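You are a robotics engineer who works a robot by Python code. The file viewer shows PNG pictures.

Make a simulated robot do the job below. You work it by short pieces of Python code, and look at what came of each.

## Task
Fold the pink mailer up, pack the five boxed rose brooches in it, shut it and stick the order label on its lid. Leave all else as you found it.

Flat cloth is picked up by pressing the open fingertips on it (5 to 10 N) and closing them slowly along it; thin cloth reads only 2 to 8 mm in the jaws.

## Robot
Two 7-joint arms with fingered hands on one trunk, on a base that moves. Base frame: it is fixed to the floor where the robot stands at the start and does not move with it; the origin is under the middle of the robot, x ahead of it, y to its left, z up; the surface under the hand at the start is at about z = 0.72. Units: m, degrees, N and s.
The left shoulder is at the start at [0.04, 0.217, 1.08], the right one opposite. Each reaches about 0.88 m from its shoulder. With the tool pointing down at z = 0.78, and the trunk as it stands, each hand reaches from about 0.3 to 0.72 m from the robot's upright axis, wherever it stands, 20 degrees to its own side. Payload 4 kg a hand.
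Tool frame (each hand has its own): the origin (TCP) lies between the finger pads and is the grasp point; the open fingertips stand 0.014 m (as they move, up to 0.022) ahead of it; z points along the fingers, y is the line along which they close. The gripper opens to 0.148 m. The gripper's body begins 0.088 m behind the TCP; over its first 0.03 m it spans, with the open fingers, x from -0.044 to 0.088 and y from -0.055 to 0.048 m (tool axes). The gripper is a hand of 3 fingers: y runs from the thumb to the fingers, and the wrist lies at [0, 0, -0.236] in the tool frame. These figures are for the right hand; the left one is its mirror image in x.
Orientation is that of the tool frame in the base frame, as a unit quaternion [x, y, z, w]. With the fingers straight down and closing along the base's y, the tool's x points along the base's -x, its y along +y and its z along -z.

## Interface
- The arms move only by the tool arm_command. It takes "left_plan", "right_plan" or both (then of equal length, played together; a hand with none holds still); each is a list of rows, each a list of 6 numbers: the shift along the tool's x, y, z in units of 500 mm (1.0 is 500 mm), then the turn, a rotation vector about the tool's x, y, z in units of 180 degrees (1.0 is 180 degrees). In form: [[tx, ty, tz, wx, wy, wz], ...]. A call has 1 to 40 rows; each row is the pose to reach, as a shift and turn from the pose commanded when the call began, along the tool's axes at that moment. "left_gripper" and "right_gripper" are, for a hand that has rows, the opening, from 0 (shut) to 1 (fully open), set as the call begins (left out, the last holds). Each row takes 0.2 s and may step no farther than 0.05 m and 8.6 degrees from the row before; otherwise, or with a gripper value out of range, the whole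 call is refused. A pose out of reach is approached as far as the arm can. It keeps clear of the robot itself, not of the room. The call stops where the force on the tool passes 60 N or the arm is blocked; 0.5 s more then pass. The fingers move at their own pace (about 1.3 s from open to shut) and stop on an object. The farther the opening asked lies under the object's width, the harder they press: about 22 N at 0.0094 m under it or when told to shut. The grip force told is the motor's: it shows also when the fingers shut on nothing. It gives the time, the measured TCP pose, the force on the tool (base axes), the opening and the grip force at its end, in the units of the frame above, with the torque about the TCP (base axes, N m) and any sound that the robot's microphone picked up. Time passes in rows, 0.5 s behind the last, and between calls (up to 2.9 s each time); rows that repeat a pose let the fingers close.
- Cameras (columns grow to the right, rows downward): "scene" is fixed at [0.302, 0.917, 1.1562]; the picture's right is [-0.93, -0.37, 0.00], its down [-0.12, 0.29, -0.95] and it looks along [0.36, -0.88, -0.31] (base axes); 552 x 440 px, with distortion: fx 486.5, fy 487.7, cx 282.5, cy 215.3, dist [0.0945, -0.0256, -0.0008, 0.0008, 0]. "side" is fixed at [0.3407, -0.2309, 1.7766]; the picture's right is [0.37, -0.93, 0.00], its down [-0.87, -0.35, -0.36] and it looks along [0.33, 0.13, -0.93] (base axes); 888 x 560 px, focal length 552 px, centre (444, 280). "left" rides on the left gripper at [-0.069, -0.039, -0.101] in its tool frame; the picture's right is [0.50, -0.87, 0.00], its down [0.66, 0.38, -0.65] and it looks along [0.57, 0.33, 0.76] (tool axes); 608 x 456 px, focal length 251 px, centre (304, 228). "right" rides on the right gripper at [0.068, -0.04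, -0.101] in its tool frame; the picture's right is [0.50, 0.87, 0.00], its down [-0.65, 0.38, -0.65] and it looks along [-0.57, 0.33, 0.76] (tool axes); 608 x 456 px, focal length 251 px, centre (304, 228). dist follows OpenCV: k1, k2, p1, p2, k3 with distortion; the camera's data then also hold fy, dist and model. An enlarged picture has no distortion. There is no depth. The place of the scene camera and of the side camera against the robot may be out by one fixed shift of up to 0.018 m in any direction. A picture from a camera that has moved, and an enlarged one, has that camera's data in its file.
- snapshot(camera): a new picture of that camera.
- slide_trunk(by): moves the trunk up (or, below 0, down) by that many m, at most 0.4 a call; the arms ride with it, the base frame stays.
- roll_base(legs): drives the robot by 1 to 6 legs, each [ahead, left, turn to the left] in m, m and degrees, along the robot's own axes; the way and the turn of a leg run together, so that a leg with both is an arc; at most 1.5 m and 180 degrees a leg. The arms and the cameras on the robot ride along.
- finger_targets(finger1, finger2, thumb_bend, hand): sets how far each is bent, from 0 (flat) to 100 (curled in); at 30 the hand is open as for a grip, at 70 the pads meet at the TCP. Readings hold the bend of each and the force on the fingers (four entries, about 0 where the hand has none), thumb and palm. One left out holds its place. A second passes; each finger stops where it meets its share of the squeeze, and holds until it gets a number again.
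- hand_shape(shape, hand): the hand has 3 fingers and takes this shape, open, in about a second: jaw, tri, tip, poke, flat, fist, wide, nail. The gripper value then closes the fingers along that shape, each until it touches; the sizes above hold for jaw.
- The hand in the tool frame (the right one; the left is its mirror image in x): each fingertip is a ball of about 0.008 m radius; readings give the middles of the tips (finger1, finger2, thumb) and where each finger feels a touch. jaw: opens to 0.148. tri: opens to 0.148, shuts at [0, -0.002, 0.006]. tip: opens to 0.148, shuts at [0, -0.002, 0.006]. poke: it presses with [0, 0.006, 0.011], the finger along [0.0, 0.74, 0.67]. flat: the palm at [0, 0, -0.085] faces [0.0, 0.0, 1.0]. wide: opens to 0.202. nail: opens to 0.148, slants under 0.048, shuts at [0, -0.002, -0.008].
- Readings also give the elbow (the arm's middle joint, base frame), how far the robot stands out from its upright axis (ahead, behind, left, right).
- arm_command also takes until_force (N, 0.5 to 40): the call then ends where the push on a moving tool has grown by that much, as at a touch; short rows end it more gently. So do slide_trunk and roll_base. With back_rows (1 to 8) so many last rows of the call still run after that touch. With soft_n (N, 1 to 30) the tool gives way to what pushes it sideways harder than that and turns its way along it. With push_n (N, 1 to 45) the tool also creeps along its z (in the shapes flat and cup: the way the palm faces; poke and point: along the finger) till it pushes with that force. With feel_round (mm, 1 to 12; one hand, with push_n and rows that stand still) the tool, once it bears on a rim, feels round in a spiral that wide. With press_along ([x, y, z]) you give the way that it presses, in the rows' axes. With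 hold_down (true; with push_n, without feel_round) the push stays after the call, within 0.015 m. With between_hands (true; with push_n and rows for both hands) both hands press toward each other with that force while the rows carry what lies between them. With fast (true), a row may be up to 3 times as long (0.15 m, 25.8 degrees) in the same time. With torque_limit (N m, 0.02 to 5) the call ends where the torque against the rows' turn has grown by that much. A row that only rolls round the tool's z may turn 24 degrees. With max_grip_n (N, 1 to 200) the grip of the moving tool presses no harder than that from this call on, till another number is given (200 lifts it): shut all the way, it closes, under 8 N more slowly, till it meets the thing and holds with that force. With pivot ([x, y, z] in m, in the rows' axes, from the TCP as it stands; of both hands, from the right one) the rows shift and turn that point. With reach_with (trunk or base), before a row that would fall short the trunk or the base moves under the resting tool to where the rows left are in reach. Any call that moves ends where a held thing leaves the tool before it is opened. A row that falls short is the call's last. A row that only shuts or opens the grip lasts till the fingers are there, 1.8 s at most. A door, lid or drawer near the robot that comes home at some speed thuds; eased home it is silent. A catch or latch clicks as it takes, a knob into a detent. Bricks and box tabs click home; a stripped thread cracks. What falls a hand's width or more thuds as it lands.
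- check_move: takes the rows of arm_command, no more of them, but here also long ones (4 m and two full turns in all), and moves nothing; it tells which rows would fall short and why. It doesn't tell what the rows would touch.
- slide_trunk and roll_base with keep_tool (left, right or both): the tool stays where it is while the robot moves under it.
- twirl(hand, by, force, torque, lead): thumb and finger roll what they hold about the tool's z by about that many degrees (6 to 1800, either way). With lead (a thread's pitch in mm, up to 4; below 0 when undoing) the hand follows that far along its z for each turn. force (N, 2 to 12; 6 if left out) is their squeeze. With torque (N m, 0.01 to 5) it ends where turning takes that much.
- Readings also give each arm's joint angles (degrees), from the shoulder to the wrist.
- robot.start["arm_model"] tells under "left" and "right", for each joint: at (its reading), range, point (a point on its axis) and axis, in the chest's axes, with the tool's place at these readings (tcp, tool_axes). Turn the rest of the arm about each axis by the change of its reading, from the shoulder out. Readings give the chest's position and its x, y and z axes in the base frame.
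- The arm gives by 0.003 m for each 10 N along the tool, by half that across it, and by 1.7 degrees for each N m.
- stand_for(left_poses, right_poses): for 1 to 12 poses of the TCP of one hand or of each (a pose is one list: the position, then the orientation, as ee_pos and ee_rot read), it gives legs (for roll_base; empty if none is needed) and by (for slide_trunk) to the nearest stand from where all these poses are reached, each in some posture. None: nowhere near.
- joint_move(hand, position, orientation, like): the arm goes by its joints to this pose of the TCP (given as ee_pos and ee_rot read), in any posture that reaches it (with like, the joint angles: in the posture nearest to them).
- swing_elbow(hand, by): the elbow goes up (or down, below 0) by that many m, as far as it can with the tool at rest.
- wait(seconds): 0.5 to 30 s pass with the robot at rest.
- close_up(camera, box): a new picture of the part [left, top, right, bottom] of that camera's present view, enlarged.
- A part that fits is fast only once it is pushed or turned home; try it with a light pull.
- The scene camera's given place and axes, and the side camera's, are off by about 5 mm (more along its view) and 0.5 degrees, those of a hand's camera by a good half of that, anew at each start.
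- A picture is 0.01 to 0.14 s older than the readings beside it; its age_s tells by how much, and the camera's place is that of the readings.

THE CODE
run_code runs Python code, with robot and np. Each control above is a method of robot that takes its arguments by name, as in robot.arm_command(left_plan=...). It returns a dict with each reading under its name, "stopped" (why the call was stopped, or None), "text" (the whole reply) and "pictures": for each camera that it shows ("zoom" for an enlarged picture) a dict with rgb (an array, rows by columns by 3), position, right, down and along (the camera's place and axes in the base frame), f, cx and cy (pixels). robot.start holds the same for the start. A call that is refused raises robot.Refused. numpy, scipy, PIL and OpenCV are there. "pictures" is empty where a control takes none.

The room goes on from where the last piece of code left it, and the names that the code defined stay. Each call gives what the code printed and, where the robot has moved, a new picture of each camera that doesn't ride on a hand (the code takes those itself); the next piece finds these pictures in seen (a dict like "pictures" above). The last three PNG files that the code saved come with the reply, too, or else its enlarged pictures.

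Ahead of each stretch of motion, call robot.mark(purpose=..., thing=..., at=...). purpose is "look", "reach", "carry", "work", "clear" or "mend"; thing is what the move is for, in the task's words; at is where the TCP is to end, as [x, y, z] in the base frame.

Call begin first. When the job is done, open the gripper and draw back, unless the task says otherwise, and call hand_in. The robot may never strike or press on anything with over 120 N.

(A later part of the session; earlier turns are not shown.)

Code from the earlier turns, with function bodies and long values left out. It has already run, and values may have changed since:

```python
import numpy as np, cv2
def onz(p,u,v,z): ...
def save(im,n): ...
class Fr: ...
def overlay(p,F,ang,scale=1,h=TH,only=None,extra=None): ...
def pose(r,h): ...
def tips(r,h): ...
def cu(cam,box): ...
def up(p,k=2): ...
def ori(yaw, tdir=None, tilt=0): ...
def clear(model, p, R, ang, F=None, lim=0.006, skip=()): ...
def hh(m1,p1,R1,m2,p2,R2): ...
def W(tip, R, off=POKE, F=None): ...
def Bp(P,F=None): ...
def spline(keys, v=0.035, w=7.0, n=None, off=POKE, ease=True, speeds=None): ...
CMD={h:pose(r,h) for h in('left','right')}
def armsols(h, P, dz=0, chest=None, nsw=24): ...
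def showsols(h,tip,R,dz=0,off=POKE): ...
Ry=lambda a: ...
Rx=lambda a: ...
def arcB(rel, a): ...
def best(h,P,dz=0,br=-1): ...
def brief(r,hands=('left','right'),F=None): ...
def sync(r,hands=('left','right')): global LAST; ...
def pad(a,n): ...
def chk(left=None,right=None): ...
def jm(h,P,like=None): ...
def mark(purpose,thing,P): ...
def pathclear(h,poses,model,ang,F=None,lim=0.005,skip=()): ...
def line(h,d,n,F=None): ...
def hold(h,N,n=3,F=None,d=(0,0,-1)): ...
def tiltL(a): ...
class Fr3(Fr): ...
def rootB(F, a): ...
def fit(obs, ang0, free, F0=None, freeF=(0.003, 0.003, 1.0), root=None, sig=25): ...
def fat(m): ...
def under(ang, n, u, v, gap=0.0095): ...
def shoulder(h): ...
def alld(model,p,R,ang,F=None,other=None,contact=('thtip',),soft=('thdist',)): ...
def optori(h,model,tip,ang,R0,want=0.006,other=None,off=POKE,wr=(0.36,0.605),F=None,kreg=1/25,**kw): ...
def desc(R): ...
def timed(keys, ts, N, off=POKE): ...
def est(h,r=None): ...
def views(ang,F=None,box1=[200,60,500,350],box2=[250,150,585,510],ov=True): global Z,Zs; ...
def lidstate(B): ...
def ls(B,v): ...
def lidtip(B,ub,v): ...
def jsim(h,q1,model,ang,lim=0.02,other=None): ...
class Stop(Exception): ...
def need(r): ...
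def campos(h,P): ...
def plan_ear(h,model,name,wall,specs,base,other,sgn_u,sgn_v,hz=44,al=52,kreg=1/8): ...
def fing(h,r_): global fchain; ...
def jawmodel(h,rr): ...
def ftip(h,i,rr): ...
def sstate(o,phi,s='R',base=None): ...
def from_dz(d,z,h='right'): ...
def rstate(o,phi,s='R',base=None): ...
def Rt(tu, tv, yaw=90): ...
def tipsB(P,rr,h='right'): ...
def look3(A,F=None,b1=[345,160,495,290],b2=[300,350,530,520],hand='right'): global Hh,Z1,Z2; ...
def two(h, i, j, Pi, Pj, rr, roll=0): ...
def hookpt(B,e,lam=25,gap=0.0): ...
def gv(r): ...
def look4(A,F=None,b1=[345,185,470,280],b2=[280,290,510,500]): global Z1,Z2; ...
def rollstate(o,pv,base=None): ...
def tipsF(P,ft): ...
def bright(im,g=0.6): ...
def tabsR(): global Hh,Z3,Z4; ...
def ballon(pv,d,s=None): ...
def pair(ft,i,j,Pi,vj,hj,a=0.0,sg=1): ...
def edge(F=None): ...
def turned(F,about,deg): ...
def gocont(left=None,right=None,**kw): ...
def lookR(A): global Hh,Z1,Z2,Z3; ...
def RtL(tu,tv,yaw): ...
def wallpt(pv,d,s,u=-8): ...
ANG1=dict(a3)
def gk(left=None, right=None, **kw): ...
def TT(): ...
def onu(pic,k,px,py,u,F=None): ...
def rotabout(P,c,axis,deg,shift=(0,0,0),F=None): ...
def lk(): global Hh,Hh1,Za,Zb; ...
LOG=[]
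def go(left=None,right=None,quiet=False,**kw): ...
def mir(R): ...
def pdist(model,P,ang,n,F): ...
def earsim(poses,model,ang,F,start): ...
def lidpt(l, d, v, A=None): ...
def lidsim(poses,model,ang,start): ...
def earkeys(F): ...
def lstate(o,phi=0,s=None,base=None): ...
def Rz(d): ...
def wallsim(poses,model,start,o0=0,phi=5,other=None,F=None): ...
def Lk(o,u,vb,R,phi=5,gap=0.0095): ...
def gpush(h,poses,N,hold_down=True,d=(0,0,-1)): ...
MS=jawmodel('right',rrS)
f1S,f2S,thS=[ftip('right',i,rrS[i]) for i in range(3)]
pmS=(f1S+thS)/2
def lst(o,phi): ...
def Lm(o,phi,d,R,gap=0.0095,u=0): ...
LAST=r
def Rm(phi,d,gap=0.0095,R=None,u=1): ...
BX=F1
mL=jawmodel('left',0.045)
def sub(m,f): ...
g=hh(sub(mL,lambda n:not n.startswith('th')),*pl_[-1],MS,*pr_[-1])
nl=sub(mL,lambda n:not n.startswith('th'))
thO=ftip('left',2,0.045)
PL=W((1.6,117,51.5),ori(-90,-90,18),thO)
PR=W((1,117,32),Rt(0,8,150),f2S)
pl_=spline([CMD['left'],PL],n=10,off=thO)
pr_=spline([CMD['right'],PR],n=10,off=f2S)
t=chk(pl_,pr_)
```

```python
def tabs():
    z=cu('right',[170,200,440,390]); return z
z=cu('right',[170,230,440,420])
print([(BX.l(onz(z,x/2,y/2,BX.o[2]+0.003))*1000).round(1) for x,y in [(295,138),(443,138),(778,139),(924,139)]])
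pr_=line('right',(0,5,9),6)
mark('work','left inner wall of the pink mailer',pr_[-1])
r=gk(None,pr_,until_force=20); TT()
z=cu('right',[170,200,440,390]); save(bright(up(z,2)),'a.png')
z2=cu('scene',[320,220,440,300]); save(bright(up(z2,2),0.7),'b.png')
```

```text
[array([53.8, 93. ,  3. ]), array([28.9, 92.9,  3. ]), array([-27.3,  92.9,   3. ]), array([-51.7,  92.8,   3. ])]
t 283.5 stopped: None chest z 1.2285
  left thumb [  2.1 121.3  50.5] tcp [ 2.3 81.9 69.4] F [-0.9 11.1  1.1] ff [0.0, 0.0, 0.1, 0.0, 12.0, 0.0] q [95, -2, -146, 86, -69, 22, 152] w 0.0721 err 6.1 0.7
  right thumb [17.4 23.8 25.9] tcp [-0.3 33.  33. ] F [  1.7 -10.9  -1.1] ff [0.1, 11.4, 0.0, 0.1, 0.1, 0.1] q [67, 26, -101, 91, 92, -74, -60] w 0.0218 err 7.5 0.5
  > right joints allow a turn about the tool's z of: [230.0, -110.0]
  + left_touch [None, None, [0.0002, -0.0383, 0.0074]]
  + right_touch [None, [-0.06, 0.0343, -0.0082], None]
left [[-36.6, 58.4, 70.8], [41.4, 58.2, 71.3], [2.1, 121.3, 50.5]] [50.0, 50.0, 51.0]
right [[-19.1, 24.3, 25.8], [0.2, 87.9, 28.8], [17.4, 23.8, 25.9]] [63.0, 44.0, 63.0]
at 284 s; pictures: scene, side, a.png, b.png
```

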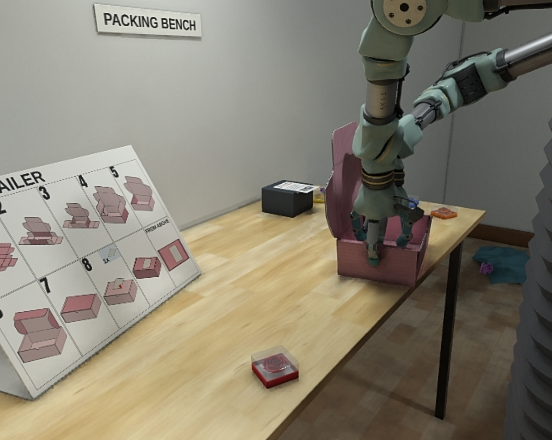

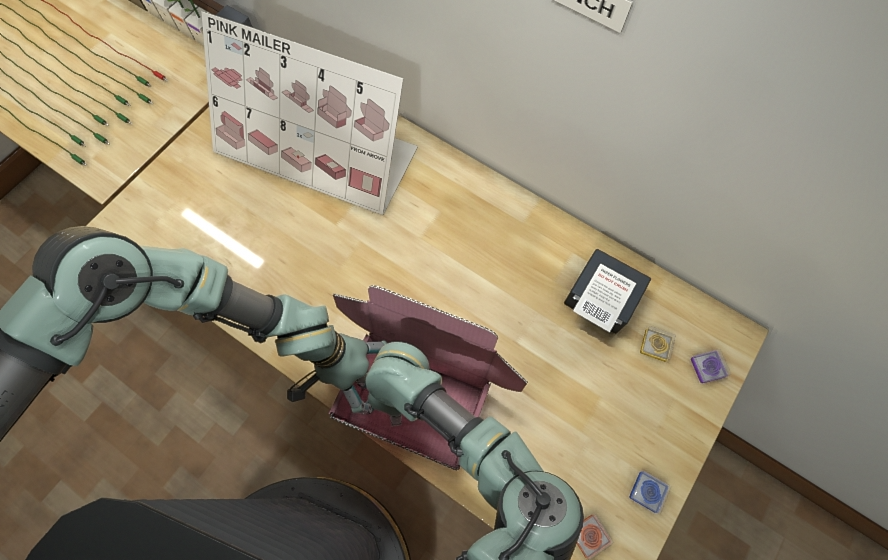

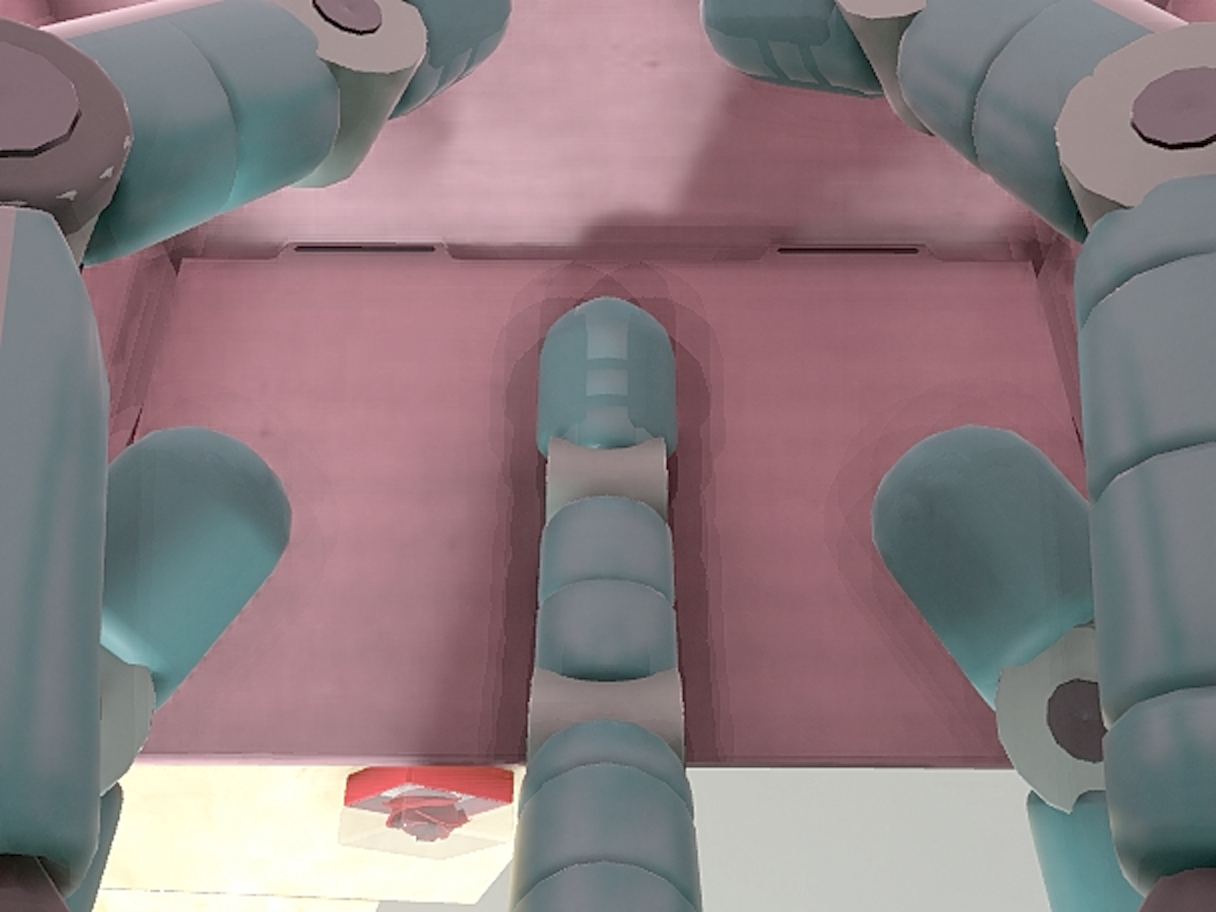

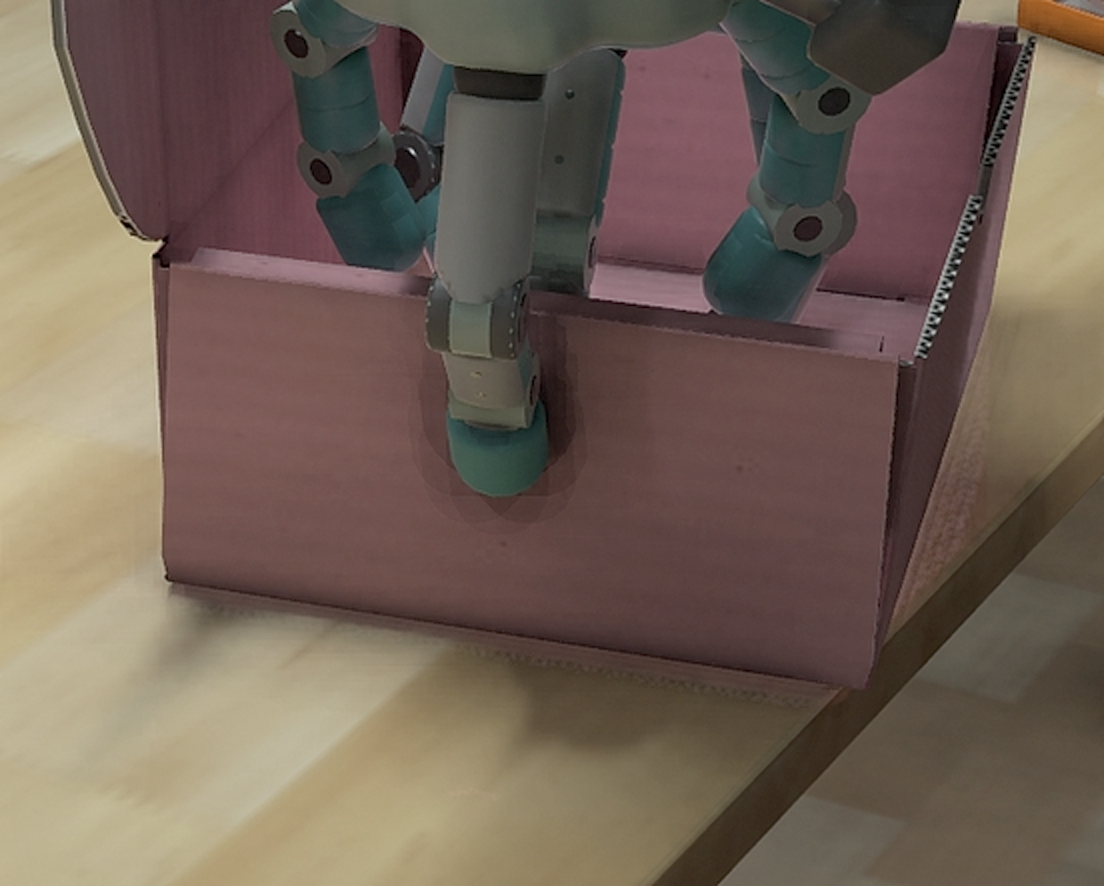

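```python
zT=cu('side',[300,270,540,480]); save(bright(overlay(zT,BX,dict(ANG1,oL=90,sL=82,iL=85),2,only=['F','tuck','fL','fR','sL','sR']),0.7),'a.png')
B2=Fr(BX.o[0]+0.0005,BX.o[1]-0.004,BX.a,BX.o[2])
aL=dict(ANG1,oL=90,sL=84,iL=83)
for tr in (10,11,12):
    PR=W((0,91,11+86*np.sin(np.radians(tr))),Rt(0,tr,150),f2S,B2)
    print(tr,(B2.l(PR[0]+PR[1]@pmS)*1000).round(1),clear(MS,*Bp(PR,B2),aL,B2))
PR=W((0,91,27.4),Rt(0,11,150),f2S,B2)
for tl in (0,5,10):
  for vv,r3 in ((88,0.045),(90,0.017),(104,0.017),(104,0.003)):
    m=jawmodel('left',[0.045,0.045,r3]); fm=(ftip('left',0,0.045)+ftip('left',1,0.045))/2
    PL=W((0,vv,20),ori(-90,-90,tl),fm,B2)
    print(tl,vv,r3,(B2.l(PL[0]+PL[1]@ftip('left',2,r3))*1000).round(),hh(m,*PL,MS,*PR),{k:v for k,v in clear(m,*Bp(PL,B2),aL if vv<100 else dict(aL,sL=70,iL=110),B2,lim=0.004).items()})
  print(chk([PL]))
```

```text
10 [ 0.  -0.1  9.9] {'base:f1dist': 1.8, 'base:f1tip': -2.6, 'base:thtip': -2.6, 'base:thdist': 1.8, 'iL:f2dist': 2.6, 'iL:f2tip': -0.6, 'table:f1dist': 4.8, 'table:f1tip': 0.4, 'table:thtip': 0.4, 'table:thdist': 4.8}
11 [0.  0.2 9.8] {'base:f1dist': 1.6, 'base:f1tip': -2.7, 'base:thtip': -2.7, 'base:thdist': 1.6, 'iL:f2dist': 3.0, 'iL:f2tip': -0.2, 'table:f1dist': 4.6, 'table:f1tip': 0.3, 'table:thtip': 0.3, 'table:thdist': 4.6}
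12 [0.  0.5 9.6] {'base:f1dist': 1.5, 'base:f1tip': -2.9, 'base:thtip': -2.9, 'base:thdist': 1.5, 'iL:f2dist': 3.4, 'iL:f2tip': 0.1, 'table:f1dist': 4.5, 'table:f1tip': 0.1, 'table:thtip': 0.1, 'table:thdist': 4.5}
0 88 0.045 [ -0. 155.  20.] (17, 'palm', 'f2prox') {'iL:f2dist': 2.8, 'iL:f1dist': 2.8, 'iL:f1tip': 1.0, 'iL:f2tip': 1.0}
0 90 0.017 [ -0. 129.  20.] (18, 'palm', 'f2prox') {'eBL:thtip': 3.1, 'eFL:thtip': 2.9, 'oL:thdist': 1.0, 'oL:thtip': -1.5, 'iL:f2dist': 0.9, 'iL:f1dist': 0.9, 'iL:f1tip': -0.9, 'iL:f2tip': -0.9}
0 104 0.017 [ -0. 143.  20.] (23, 'f1tip', 'f2tip') {'eBL:f2dist': 2.7, 'eBL:f2tip': 2.0, 'eFL:f1dist': 2.7, 'eFL:f1tip': 2.0, 'iL:f1tip': -1.1, 'iL:f1mid': 2.6, 'iL:f2tip': -1.1, 'iL:f2dist': -0.4, 'iL:f1dist': -0.4, 'iL:f2mid': 2.6}
0 104 0.003 [ -0. 129.  20.] (20, 'thtip', 'f2tip') {'eBL:f2dist': 2.7, 'eBL:f2tip': 2.0, 'eBL:thtip': 3.1, 'eFL:f1dist': 2.7, 'eFL:f1tip': 2.0, 'eFL:thtip': 2.9, 'oL:thdist': 1.3, 'oL:thtip': -1.5, 'iL:f1tip': -1.1, 'iL:f1mid': 2.6, 'iL:f2tip': -1.1, 'iL:f2dist': -0.4, 'iL:f1dist': -0.4, 'iL:f2mid': 2.6}
every row is in reach
left fingertips at the last pose, as now bent (base frame): [[0.433, -0.025, 0.738], [0.511, -0.025, 0.738], [0.472, 0.041, 0.738]]
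5 88 0.045 [  0. 155.  14.] (21, 'f1tip', 'f2tip') {'iL:f2dist': 2.4, 'iL:f1dist': 2.4, 'iL:f1tip': 1.0, 'iL:f2tip': 1.0}
5 90 0.017 [  0. 129.  17.] (21, 'f1tip', 'f2tip') {'eBL:thtip': 2.9, 'eFL:thtip': 2.7, 'oL:thdist': 1.3, 'oL:thtip': -1.7, 'iL:f2dist': 0.4, 'iL:f1dist': 0.4, 'iL:f1tip': -0.9, 'iL:f2tip': -0.9}
5 104 0.017 [  0. 143.  17.] (23, 'f1tip', 'f2tip') {'eBL:f2dist': 2.2, 'eBL:f2tip': 2.0, 'eBL:f2mid': 3.9, 'eFL:f1dist': 2.2, 'eFL:f1tip': 2.0, 'eFL:f1mid': 3.9, 'sL:f2prox': 1.9, 'sL:f1prox': 1.9, 'iL:f2prox': 1.1, 'iL:f1tip': -1.1, 'iL:f1mid': 0.8, 'iL:f1prox': 1.1, 'iL:f2tip': -1.1, 'iL:f2dist': -0.9, 'iL:f1dist': -0.9, 'iL:f2mid': 0.8}
5 104 0.003 [ -0. 129.  18.] (21, 'thtip', 'f2tip') {'eBL:f2dist': 2.2, 'eBL:f2tip': 2.0, 'eBL:thtip': 2.9, 'eBL:f2mid': 3.9, 'eFL:thtip': 2.7, 'eFL:f1dist': 2.2, 'eFL:f1tip': 2.0, 'eFL:f1mid': 3.9, 'oL:thdist': 1.6, 'oL:thtip': -1.6, 'sL:f2prox': 1.9, 'sL:f1prox': 1.9, 'iL:f2prox': 1.1, 'iL:f1tip': -1.1, 'iL:f1mid': 0.8, 'iL:f1prox': 1.1, 'iL:f2tip': -1.1, 'iL:f2dist': -0.9, 'iL:f1dist': -0.9, 'iL:f2mid': 0.8}
every row is in reach
left fingertips at the last pose, as now bent (base frame): [[0.433, -0.025, 0.738], [0.511, -0.025, 0.738], [0.472, 0.041, 0.732]]
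10 88 0.045 [  0. 154.   8.] (21, 'f1tip', 'f2tip') {'iL:f2dist': 2.0, 'iL:f1dist': 2.0, 'iL:f1tip': 1.0, 'iL:f2tip': 1.0, 'table:thdist': 3.5, 'table:thtip': -1.2}
10 90 0.017 [  0. 129.  13.] (21, 'f1tip', 'f2tip') {'base:thtip': 4.0, 'eBL:thtip': 2.4, 'eFL:thtip': 2.2, 'oL:thdist': 1.2, 'oL:thtip': -2.1, 'iL:f1tip': -0.9, 'iL:f1mid': 3.8, 'iL:f2tip': -0.9, 'iL:f2dist': 0.0, 'iL:f1dist': 0.0, 'iL:f2mid': 3.8, 'table:thtip': 3.6}
10 104 0.017 [  0. 143.  13.] (23, 'f1tip', 'f2tip') {'eBL:f2prox': 0.8, 'eBL:f2dist': 1.4, 'eBL:f2tip': 2.0, 'eBL:f2mid': 2.1, 'eFL:f1tip': 2.0, 'eFL:f1dist': 1.4, 'eFL:f1prox': 1.2, 'eFL:f1mid': 2.1, 'oL:f2prox': 2.7, 'oL:f1prox': 2.7, 'sL:f2prox': -2.7, 'sL:f1prox': -2.7, 'iL:f2prox': -3.6, 'iL:f1tip': -1.1, 'iL:f1mid': -1.0, 'iL:f1prox': -3.6, 'iL:f2tip': -1.1, 'iL:f2dist': -1.7, 'iL:f1dist': -1.7, 'iL:f2mid': -1.0, 'table:thtip': 3.6}
10 104 0.003 [  0. 129.  16.] (21, 'thtip', 'f2tip') {'eBL:f2prox': 0.8, 'eBL:f2tip': 2.0, 'eBL:f2dist': 1.4, 'eBL:thtip': 2.6, 'eBL:f2mid': 2.1, 'eFL:f1tip': 2.0, 'eFL:f1mid': 2.1, 'eFL:f1prox': 1.2, 'eFL:f1dist': 1.4, 'eFL:thtip': 2.4, 'oL:f2prox': 2.7, 'oL:f1prox': 2.7, 'oL:thtip': -1.9, 'oL:thdist': 1.6, 'sL:f2prox': -2.7, 'sL:f1prox': -2.7, 'iL:f2prox': -3.6, 'iL:f1tip': -1.1, 'iL:f1mid': -1.0, 'iL:f1prox': -3.6, 'iL:f2tip': -1.1, 'iL:f2dist': -1.7, 'iL:f1dist': -1.7, 'iL:f2mid': -1.0}
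every row is in reach
left fingertips at the last pose, as now bent (base frame): [[0.433, -0.024, 0.738], [0.511, -0.025, 0.738], [0.472, 0.04, 0.727]]
at 284 s; pictures: scene, side, a.png
```

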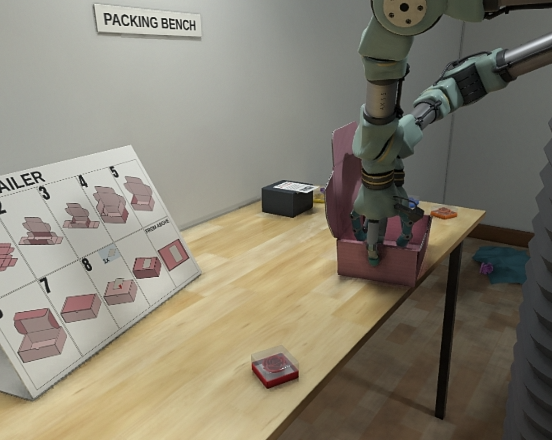

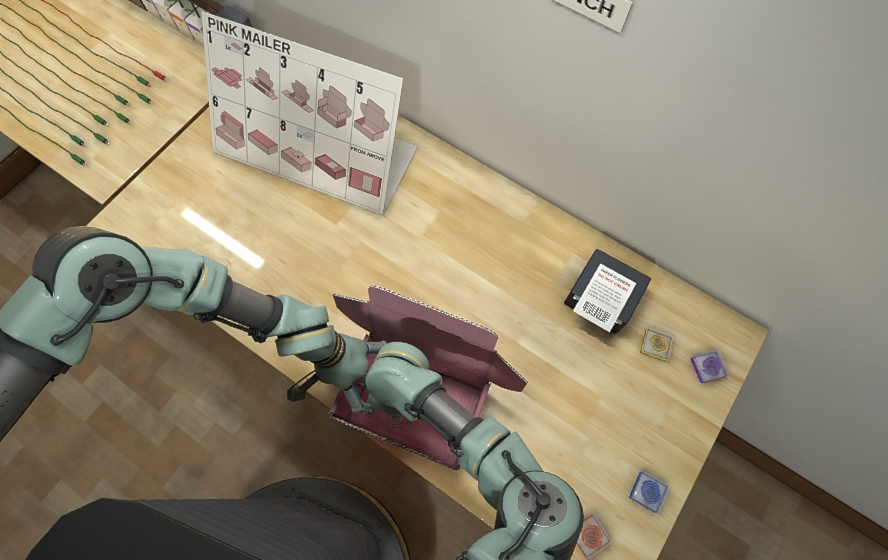

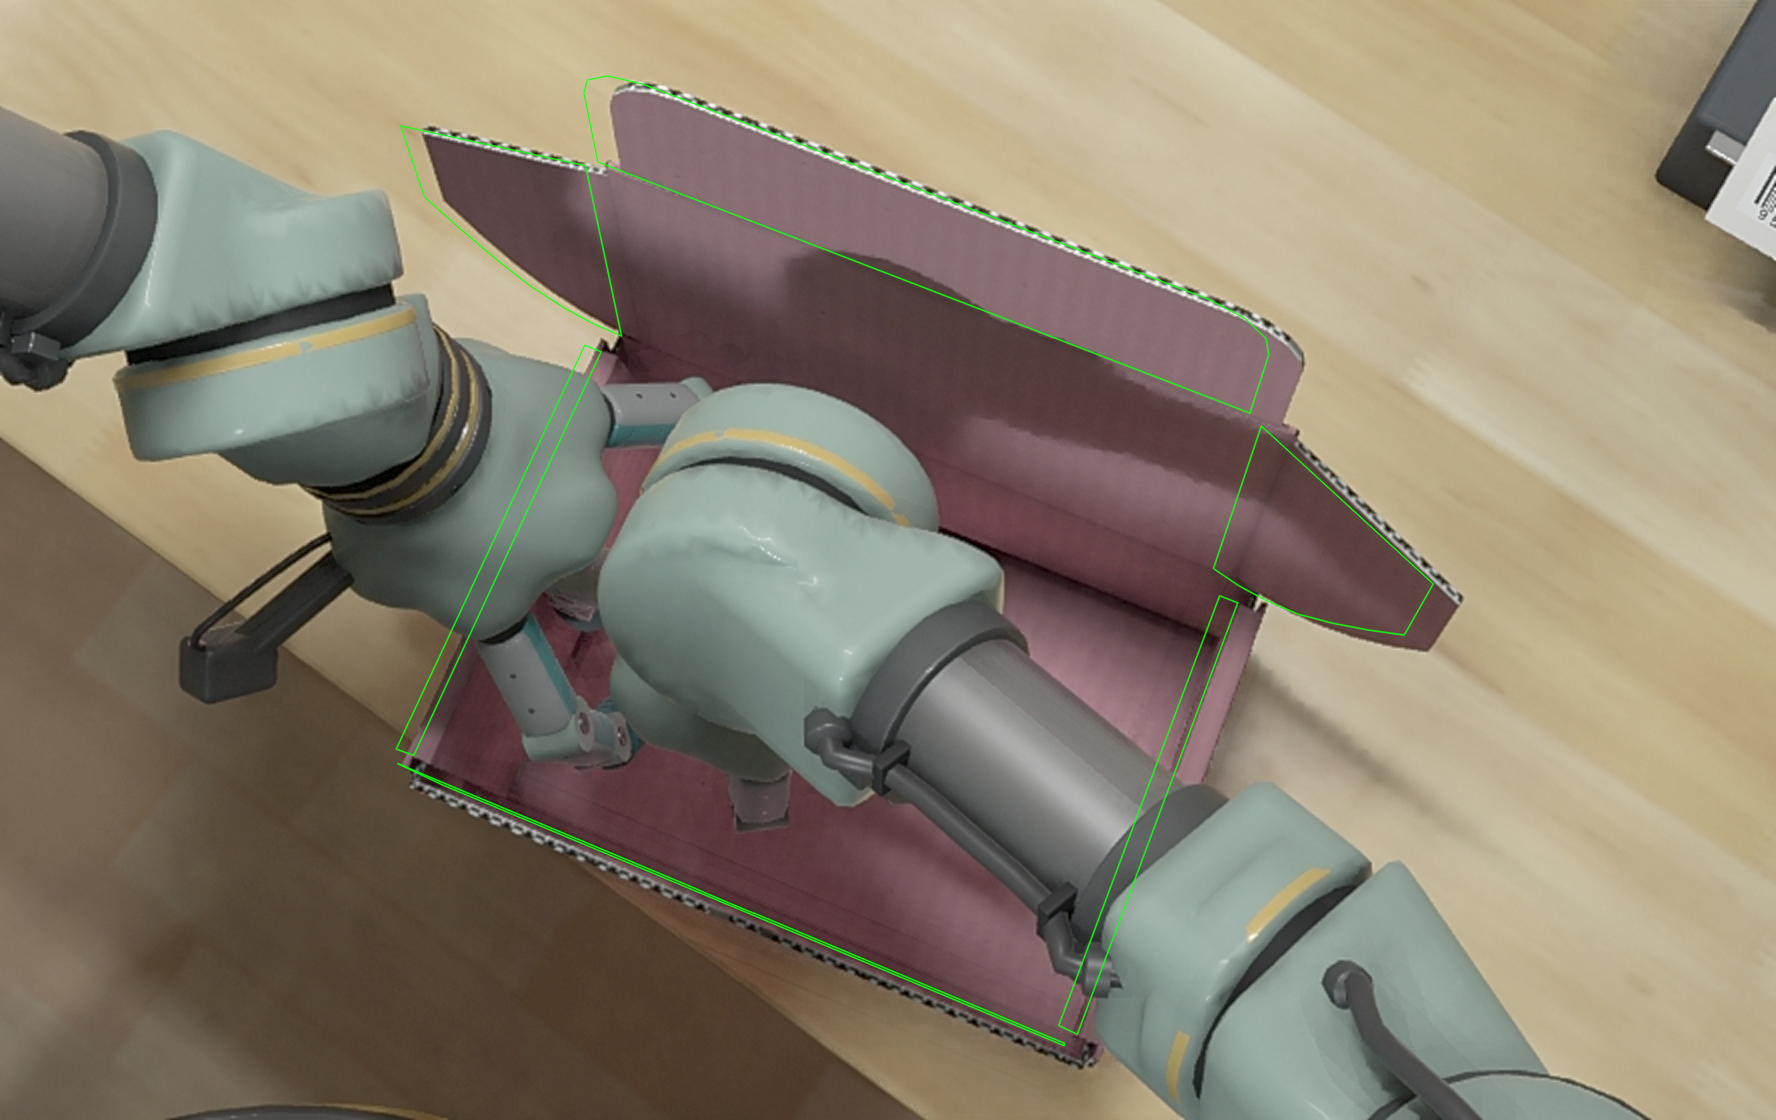

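```python
obs=[(zT,2,'F',-150.6,117,1.5,413,783),(zT,2,'F',-150.6,-117,1.5,1092,1064),(zT,2,'oR',77.6,-195,0,1266,606)]
B2,_,_=fit(obs,aL,[],freeF=(0.02,0.02,5))
z=cu('right',[170,200,440,390])
for hz in (0.003,0.0055):
    print([(B2.l(onz(z,x/2,y/2,BX.o[2]+hz))*1000).round(1) for x,y in [(290,242),(441,242),(775,243),(925,244)]])
for h in('left','right'): print(h,np.round([B2.l(t)*1000 for t in tips(LAST,h)],1).tolist())
zl=cu('left',[220,0,450,320]); save(bright(up(zl,2)),'a.png')
```

```text
shift [-2.  -7.9  0. ] turn 0.19 {'B': 85.7, 'lid': -2.0, 'fR': 15.8, 'F': 87.8, 'eFR': 90.0, 'eBR': 90.0, 'eFL': 90.0, 'eBL': 90.0, 'oR': 90.0, 'sR': 82.0, 'iR': 98.0, 'oL': 90.0, 'sL': 84.0, 'iL': 83.0, 'fL': 0.7} res mm [0.7, 0.5, -2.2, -0.3, 0.3, -0.1]
[array([ 55.4, 103.2,   3. ]), array([ 29.4, 103.3,   3. ]), array([-27.9, 103.8,   3. ]), array([-53.7, 104.2,   3. ])]
[array([54.2, 99.9,  5.5]), array([ 28.8, 100. ,   5.5]), array([-27.4, 100.5,   5.5]), array([-52.6, 100.9,   5.5])]
left [[-34.4, 66.5, 70.8], [43.7, 66.0, 71.3], [4.5, 129.2, 50.5]]
right [[-17.0, 32.3, 25.8], [2.5, 95.8, 28.8], [19.5, 31.6, 25.9]]
at 284 s; pictures: a.png
```

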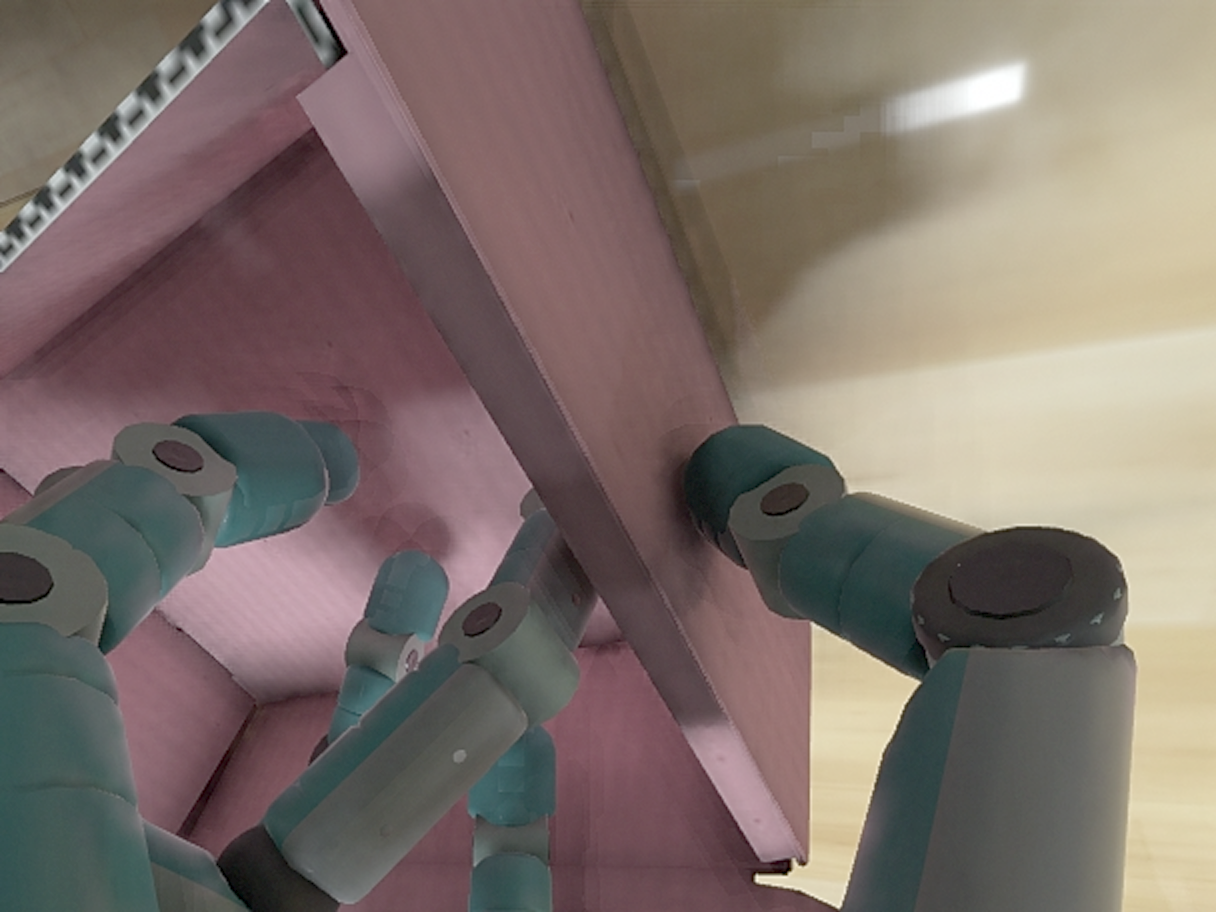

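```python
pl_=line('left',(0,2,-8),6); pr_=line('right',(0,-1,5),6)
print(hh(nl,*pose(LAST,'left'),MS,*pose(LAST,'right')),hh(nl,*pl_[-1],MS,*pr_[-1]))
mark('work','left inner wall of the pink mailer',pr_[-1])
r=gk(pl_,pr_,until_force=20); TT()
z=cu('right',[170,200,440,390]); save(bright(up(z,2)),'a.png')
z2=cu('scene',[320,220,440,300]); save(bright(up(z2,2),0.7),'b.png')
```

```text
(11, 'f1prox', 'palm') (-2, 'palm', 'palm')
t 285.4 stopped: None chest z 1.2285
  left thumb [  2.4 121.1  45.6] tcp [ 2.7 81.5 62.7] F [0.1 8.7 5.6] ff [0.0, 0.2, 0.0, 0.0, 8.5, 0.0] q [95, -2, -146, 85, -69, 21, 152] w 0.073 err 3.7 0.8
  right thumb [17.8 25.5 29.6] tcp [ 0.1 34.7 36.7] F [ 0.9 -9.3 -1.4] ff [0.1, 8.7, 0.0, 0.0, 0.1, 0.0] q [68, 26, -101, 91, 92, -75, -60] w 0.0218 err 5.8 0.7
  > left joints allow a turn about the tool's z of: [230.0, -20.0]
  > right joints allow a turn about the tool's z of: [230.0, -110.0]
  + left_touch [None, None, [-0.001, -0.0379, 0.0072]]
  + right_touch [None, [-0.0554, 0.0298, 0.0128], None]
left [[-36.2, 58.0, 64.0], [41.8, 57.8, 64.7], [2.4, 121.1, 45.6]] [50.0, 50.0, 50.0]
right [[-18.7, 25.9, 29.6], [0.0, 91.6, 32.5], [17.8, 25.5, 29.6]] [63.0, 44.0, 63.0]
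at 285 s; pictures: scene, side, a.png, b.png
```

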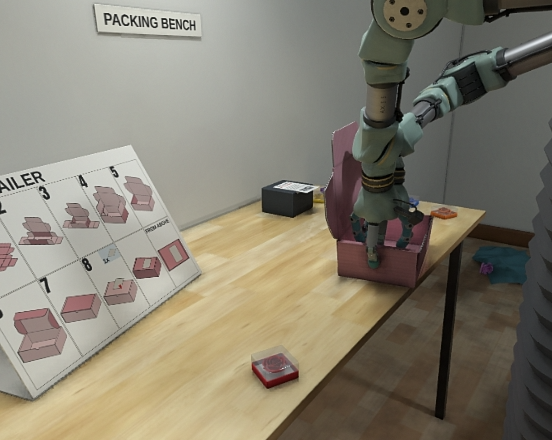

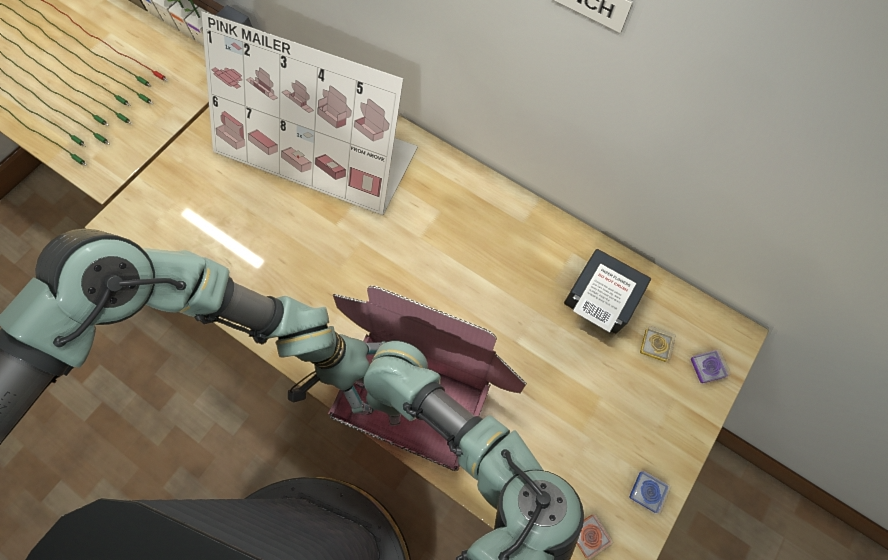

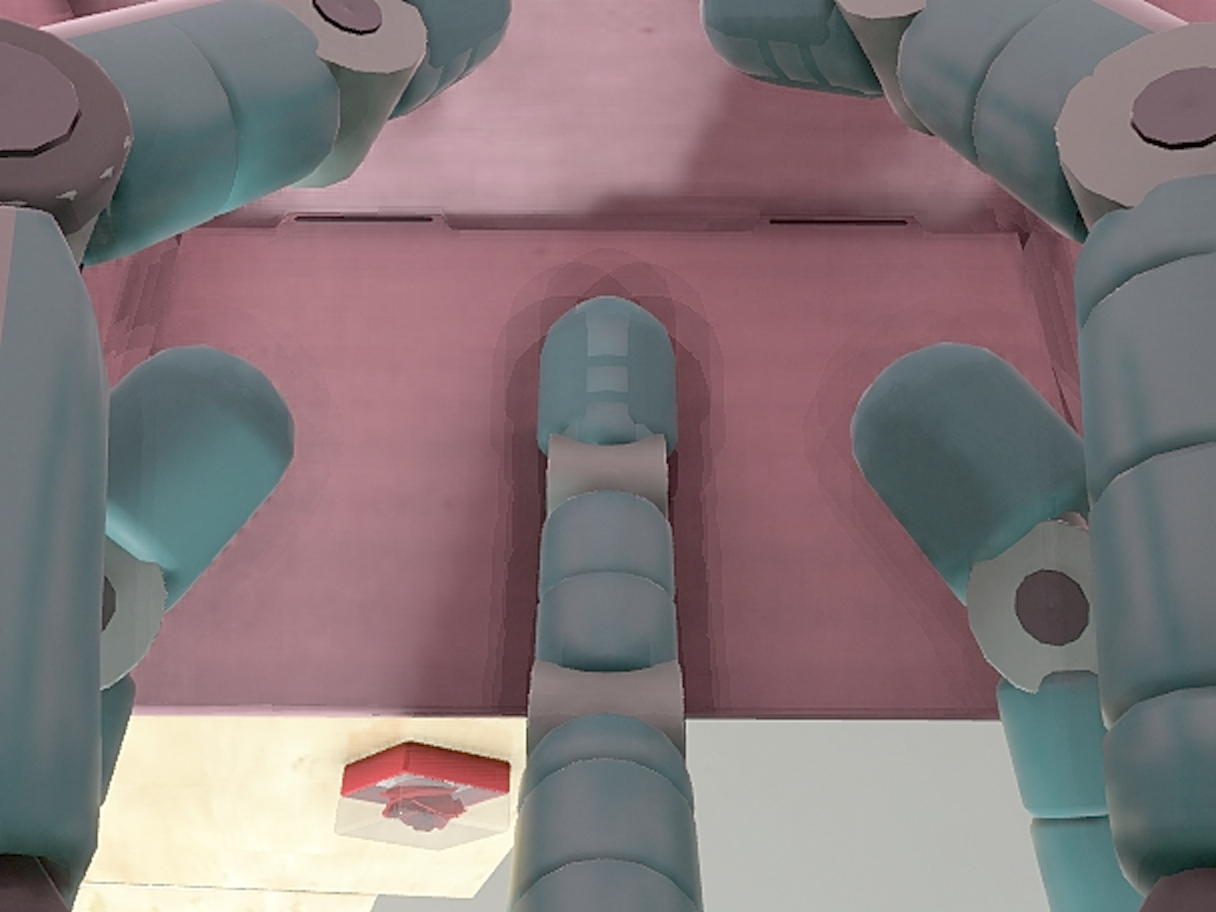

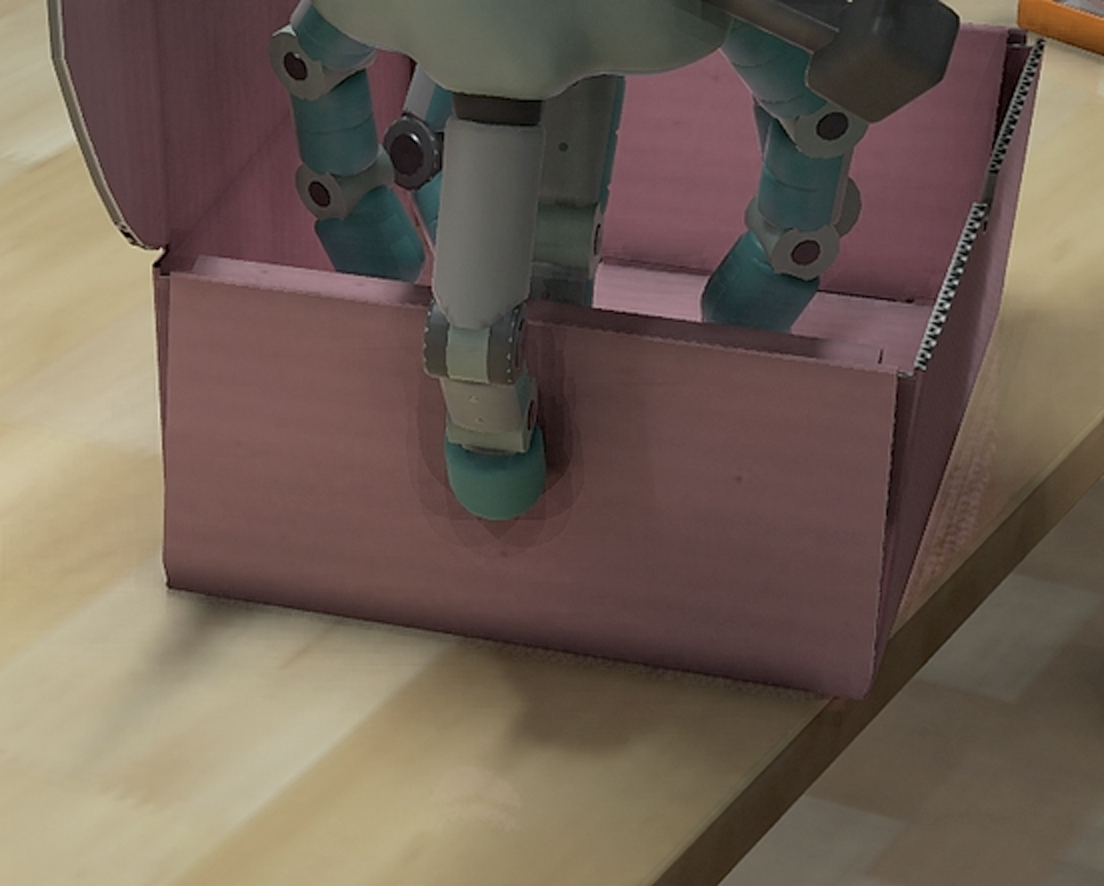

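```python
print([(B2.l(onz(z,x/2,y/2,BX.o[2]+0.003))*1000).round(1) for x,y in [(290,212),(440,212),(765,215),(913,216)]])
mark('work','left inner wall of the pink mailer',CMD['right'])
r=robot.finger_targets(finger2=25,hand='right'); LAST=r; LOG.append(r['text']); brief(r); TT()
z=cu('right',[170,200,440,390]); save(bright(up(z,2)),'a.png')
```

```text
[array([54.8, 98.8,  3. ]), array([29.4, 98.9,  3. ]), array([-25.5, 100. ,   3. ]), array([-50.5, 100.4,   3. ])]
t 286.4 stopped: None chest z 1.2285
  left thumb [  1.5 120.8  42.8] tcp [ 1.4 80.7 62.9] F [0.  6.1 3.3] ff [0.1, 0.0, 0.0, 0.0, 6.2, 0.1] q [94, -2, -146, 85, -69, 21, 152] w 0.0741 err 2.7 0.5
  right thumb [16.5 27.1 30.6] tcp [-1.2 36.3 37.7] F [-0.  -7.4 -1.8] ff [0.1, 6.9, 0.0, 0.0, 0.0, 0.0] q [68, 26, -101, 91, 92, -75, -60] w 0.0218 err 4.5 0.5
  + left_mean force [-0.08, 7.08, 4.5]
  + left_touch [None, None, [-0.0002, -0.0388, 0.0072]]
  + right_mean force [0.45, -7.56, -1.18]
  + right_touch [None, [-0.055, 0.0293, 0.0124], None]
left [[-37.5, 57.2, 64.3], [40.5, 57.1, 65.1], [1.5, 120.8, 42.8]] [50.0, 50.0, 50.0]
right [[-19.9, 27.5, 30.5], [-1.4, 91.0, 32.5], [16.5, 27.1, 30.6]] [63.0, 44.0, 63.0]
at 286 s; pictures: scene, side, a.png
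```

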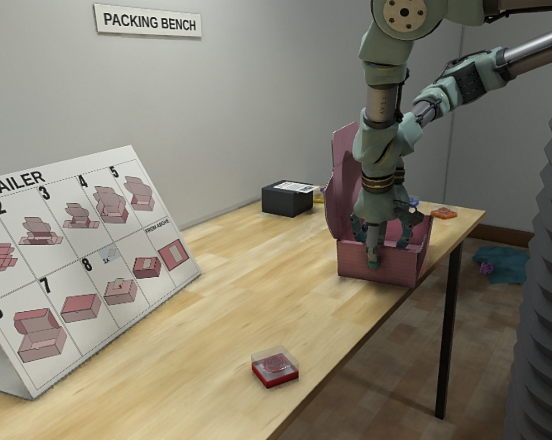

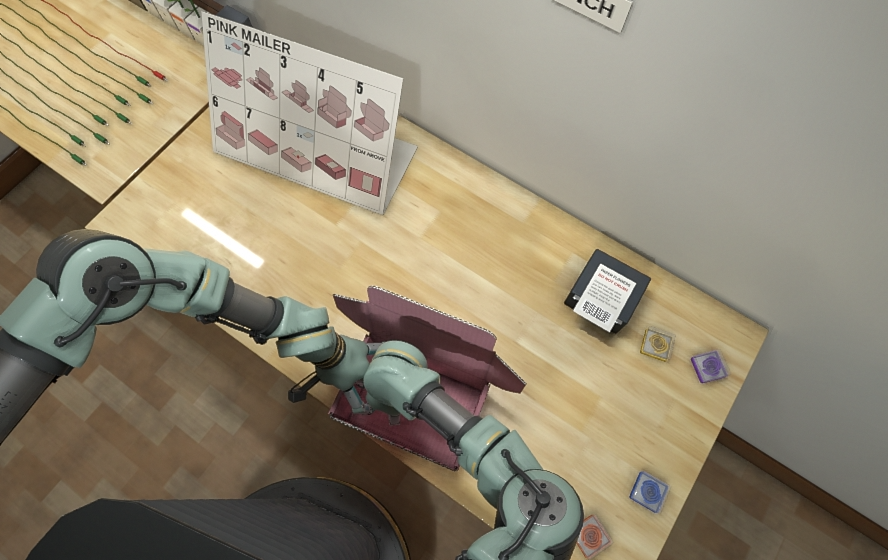

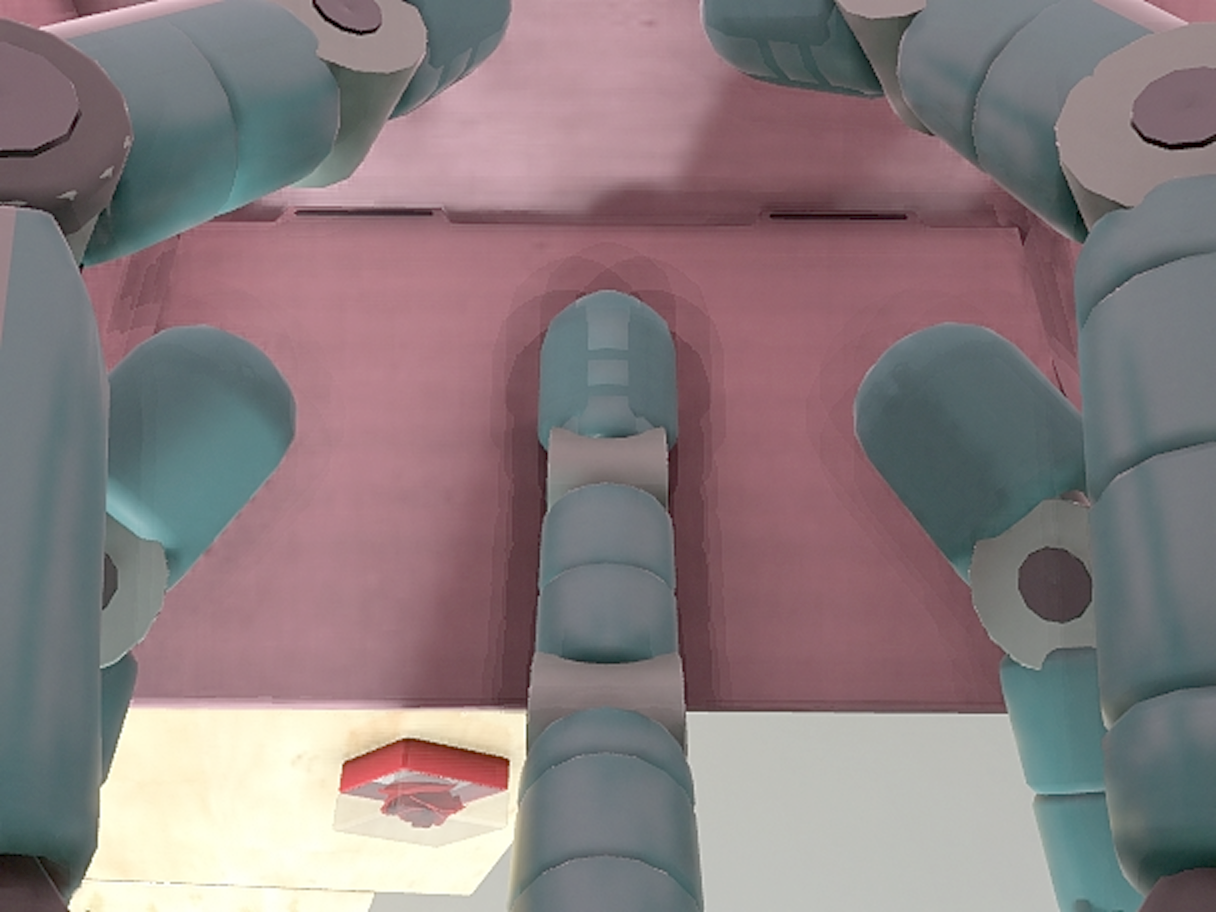

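```python
B2=Fr(BX.o[0]-0.0025,BX.o[1]-0.007,BX.a,BX.o[2])
f2X=ftip('right',1,0.087); f2X[2]=0.0045
R_=Rt(0,11,150)
PR=W((0,3,13.5),R_,pmS,B2); print((B2.l(PR[0]+PR[1]@f2X)*1000).round(1))
PRa=W((0,12,22),Rt(0,9.5,150),pmS,B2)
pr_=spline([est('right'),PRa,PR],n=8,off=pmS)
CMD['right']=CMD['right']
print(chk(None,pr_))
mark('work','floor of the pink mailer',PR)
r=gk(None,pr_,until_force=15); TT()
r=hold('right',15,4); TT()
zT=cu('side',[300,270,540,480]); save(bright(overlay(zT,B2,aL,2,only=['F','tuck','fL','fR','sL','sR']),0.7),'b.png')
z=cu('right',[170,230,440,420]); save(bright(up(z,2)),'a.png')
```

```text
[-0.  98.4 33.6]
every row is in reach
right fingertips at the last pose, as now bent (base frame): [[0.449, -0.128, 0.733], [0.467, -0.064, 0.739], [0.485, -0.129, 0.733]]
t 288.8 stopped: None chest z 1.2285
  left thumb [  3.3 120.9  42. ] tcp [ 3.2 79.2 61.9] F [-0.2  2.9  1.1] ff [0.1, 0.1, 0.0, 0.1, 3.1, 0.0] q [94, -2, -146, 85, -69, 21, 152] w 0.0749 err 2.3 0.3
  right thumb [14.8 -5.5 13.4] tcp [-3.   3.3 20.8] F [ 2.  -4.3  0.6] ff [0.1, 4.2, 0.1, 0.0, 0.5, 0.0] q [64, 32, -99, 92, 90, -70, -67] w 0.0215 err 2.0 0.4
  > right joints allow a turn about the tool's z of: [240.0, -100.0]
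  + left_touch [None, None, [0.0001, -0.0401, 0.0079]]
  + right_touch [None, [-0.0784, 0.0474, 0.0123], [0.0049, -0.0232, 0.0151]]
left [[-35.7, 55.8, 63.5], [42.3, 55.5, 64.1], [3.3, 120.9, 42.0]] [50.0, 50.0, 50.0]
right [[-21.6, -5.0, 13.0], [-9.1, 86.6, 31.0], [14.8, -5.5, 13.4]] [63.0, 29.0, 63.0]
t 290.0 stopped: None chest z 1.2288
  left thumb [  2.6 121.5  43.5] tcp [ 2.3 79.8 63.5] F [0.3 3.2 0.3] ff [0.0, 0.0, 0.1, 0.0, 3.4, 0.0] q [94, -2, -146, 85, -69, 21, 151] w 0.0748 err 1.9 0.1
  right thumb [13.6 -4.4 13.4] tcp [-3.9  3.3 21.1] F [-1.3 -6.  17.2] ff [9.4, 4.1, 0.0, 0.1, 7.1, 0.0] q [64, 32, -99, 91, 90, -70, -68] w 0.0208 err 0.0 0.0
  > right joints allow a turn about the tool's z of: [240.0, -100.0]
  + left_mean force [0.69, 2.81, 0.87]
  + left_touch [None, None, [-0.0001, -0.0393, 0.0081]]
  + right_mean force [-1.23, -3.98, 11.98]
  + right_still pressing with 15
  + right_touch [[0.0194, 0.006, 0.0155], [-0.0769, 0.0465, 0.0122], [0.0049, -0.022, 0.015]]
left [[-36.7, 56.5, 64.9], [41.3, 56.0, 66.0], [2.6, 121.5, 43.5]] [50.0, 50.0, 50.0]
right [[-22.0, -4.1, 13.1], [-9.3, 85.0, 29.5], [13.6, -4.4, 13.4]] [63.0, 29.0, 64.0]
at 290 s; pictures: scene, side, b.png, a.png
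```

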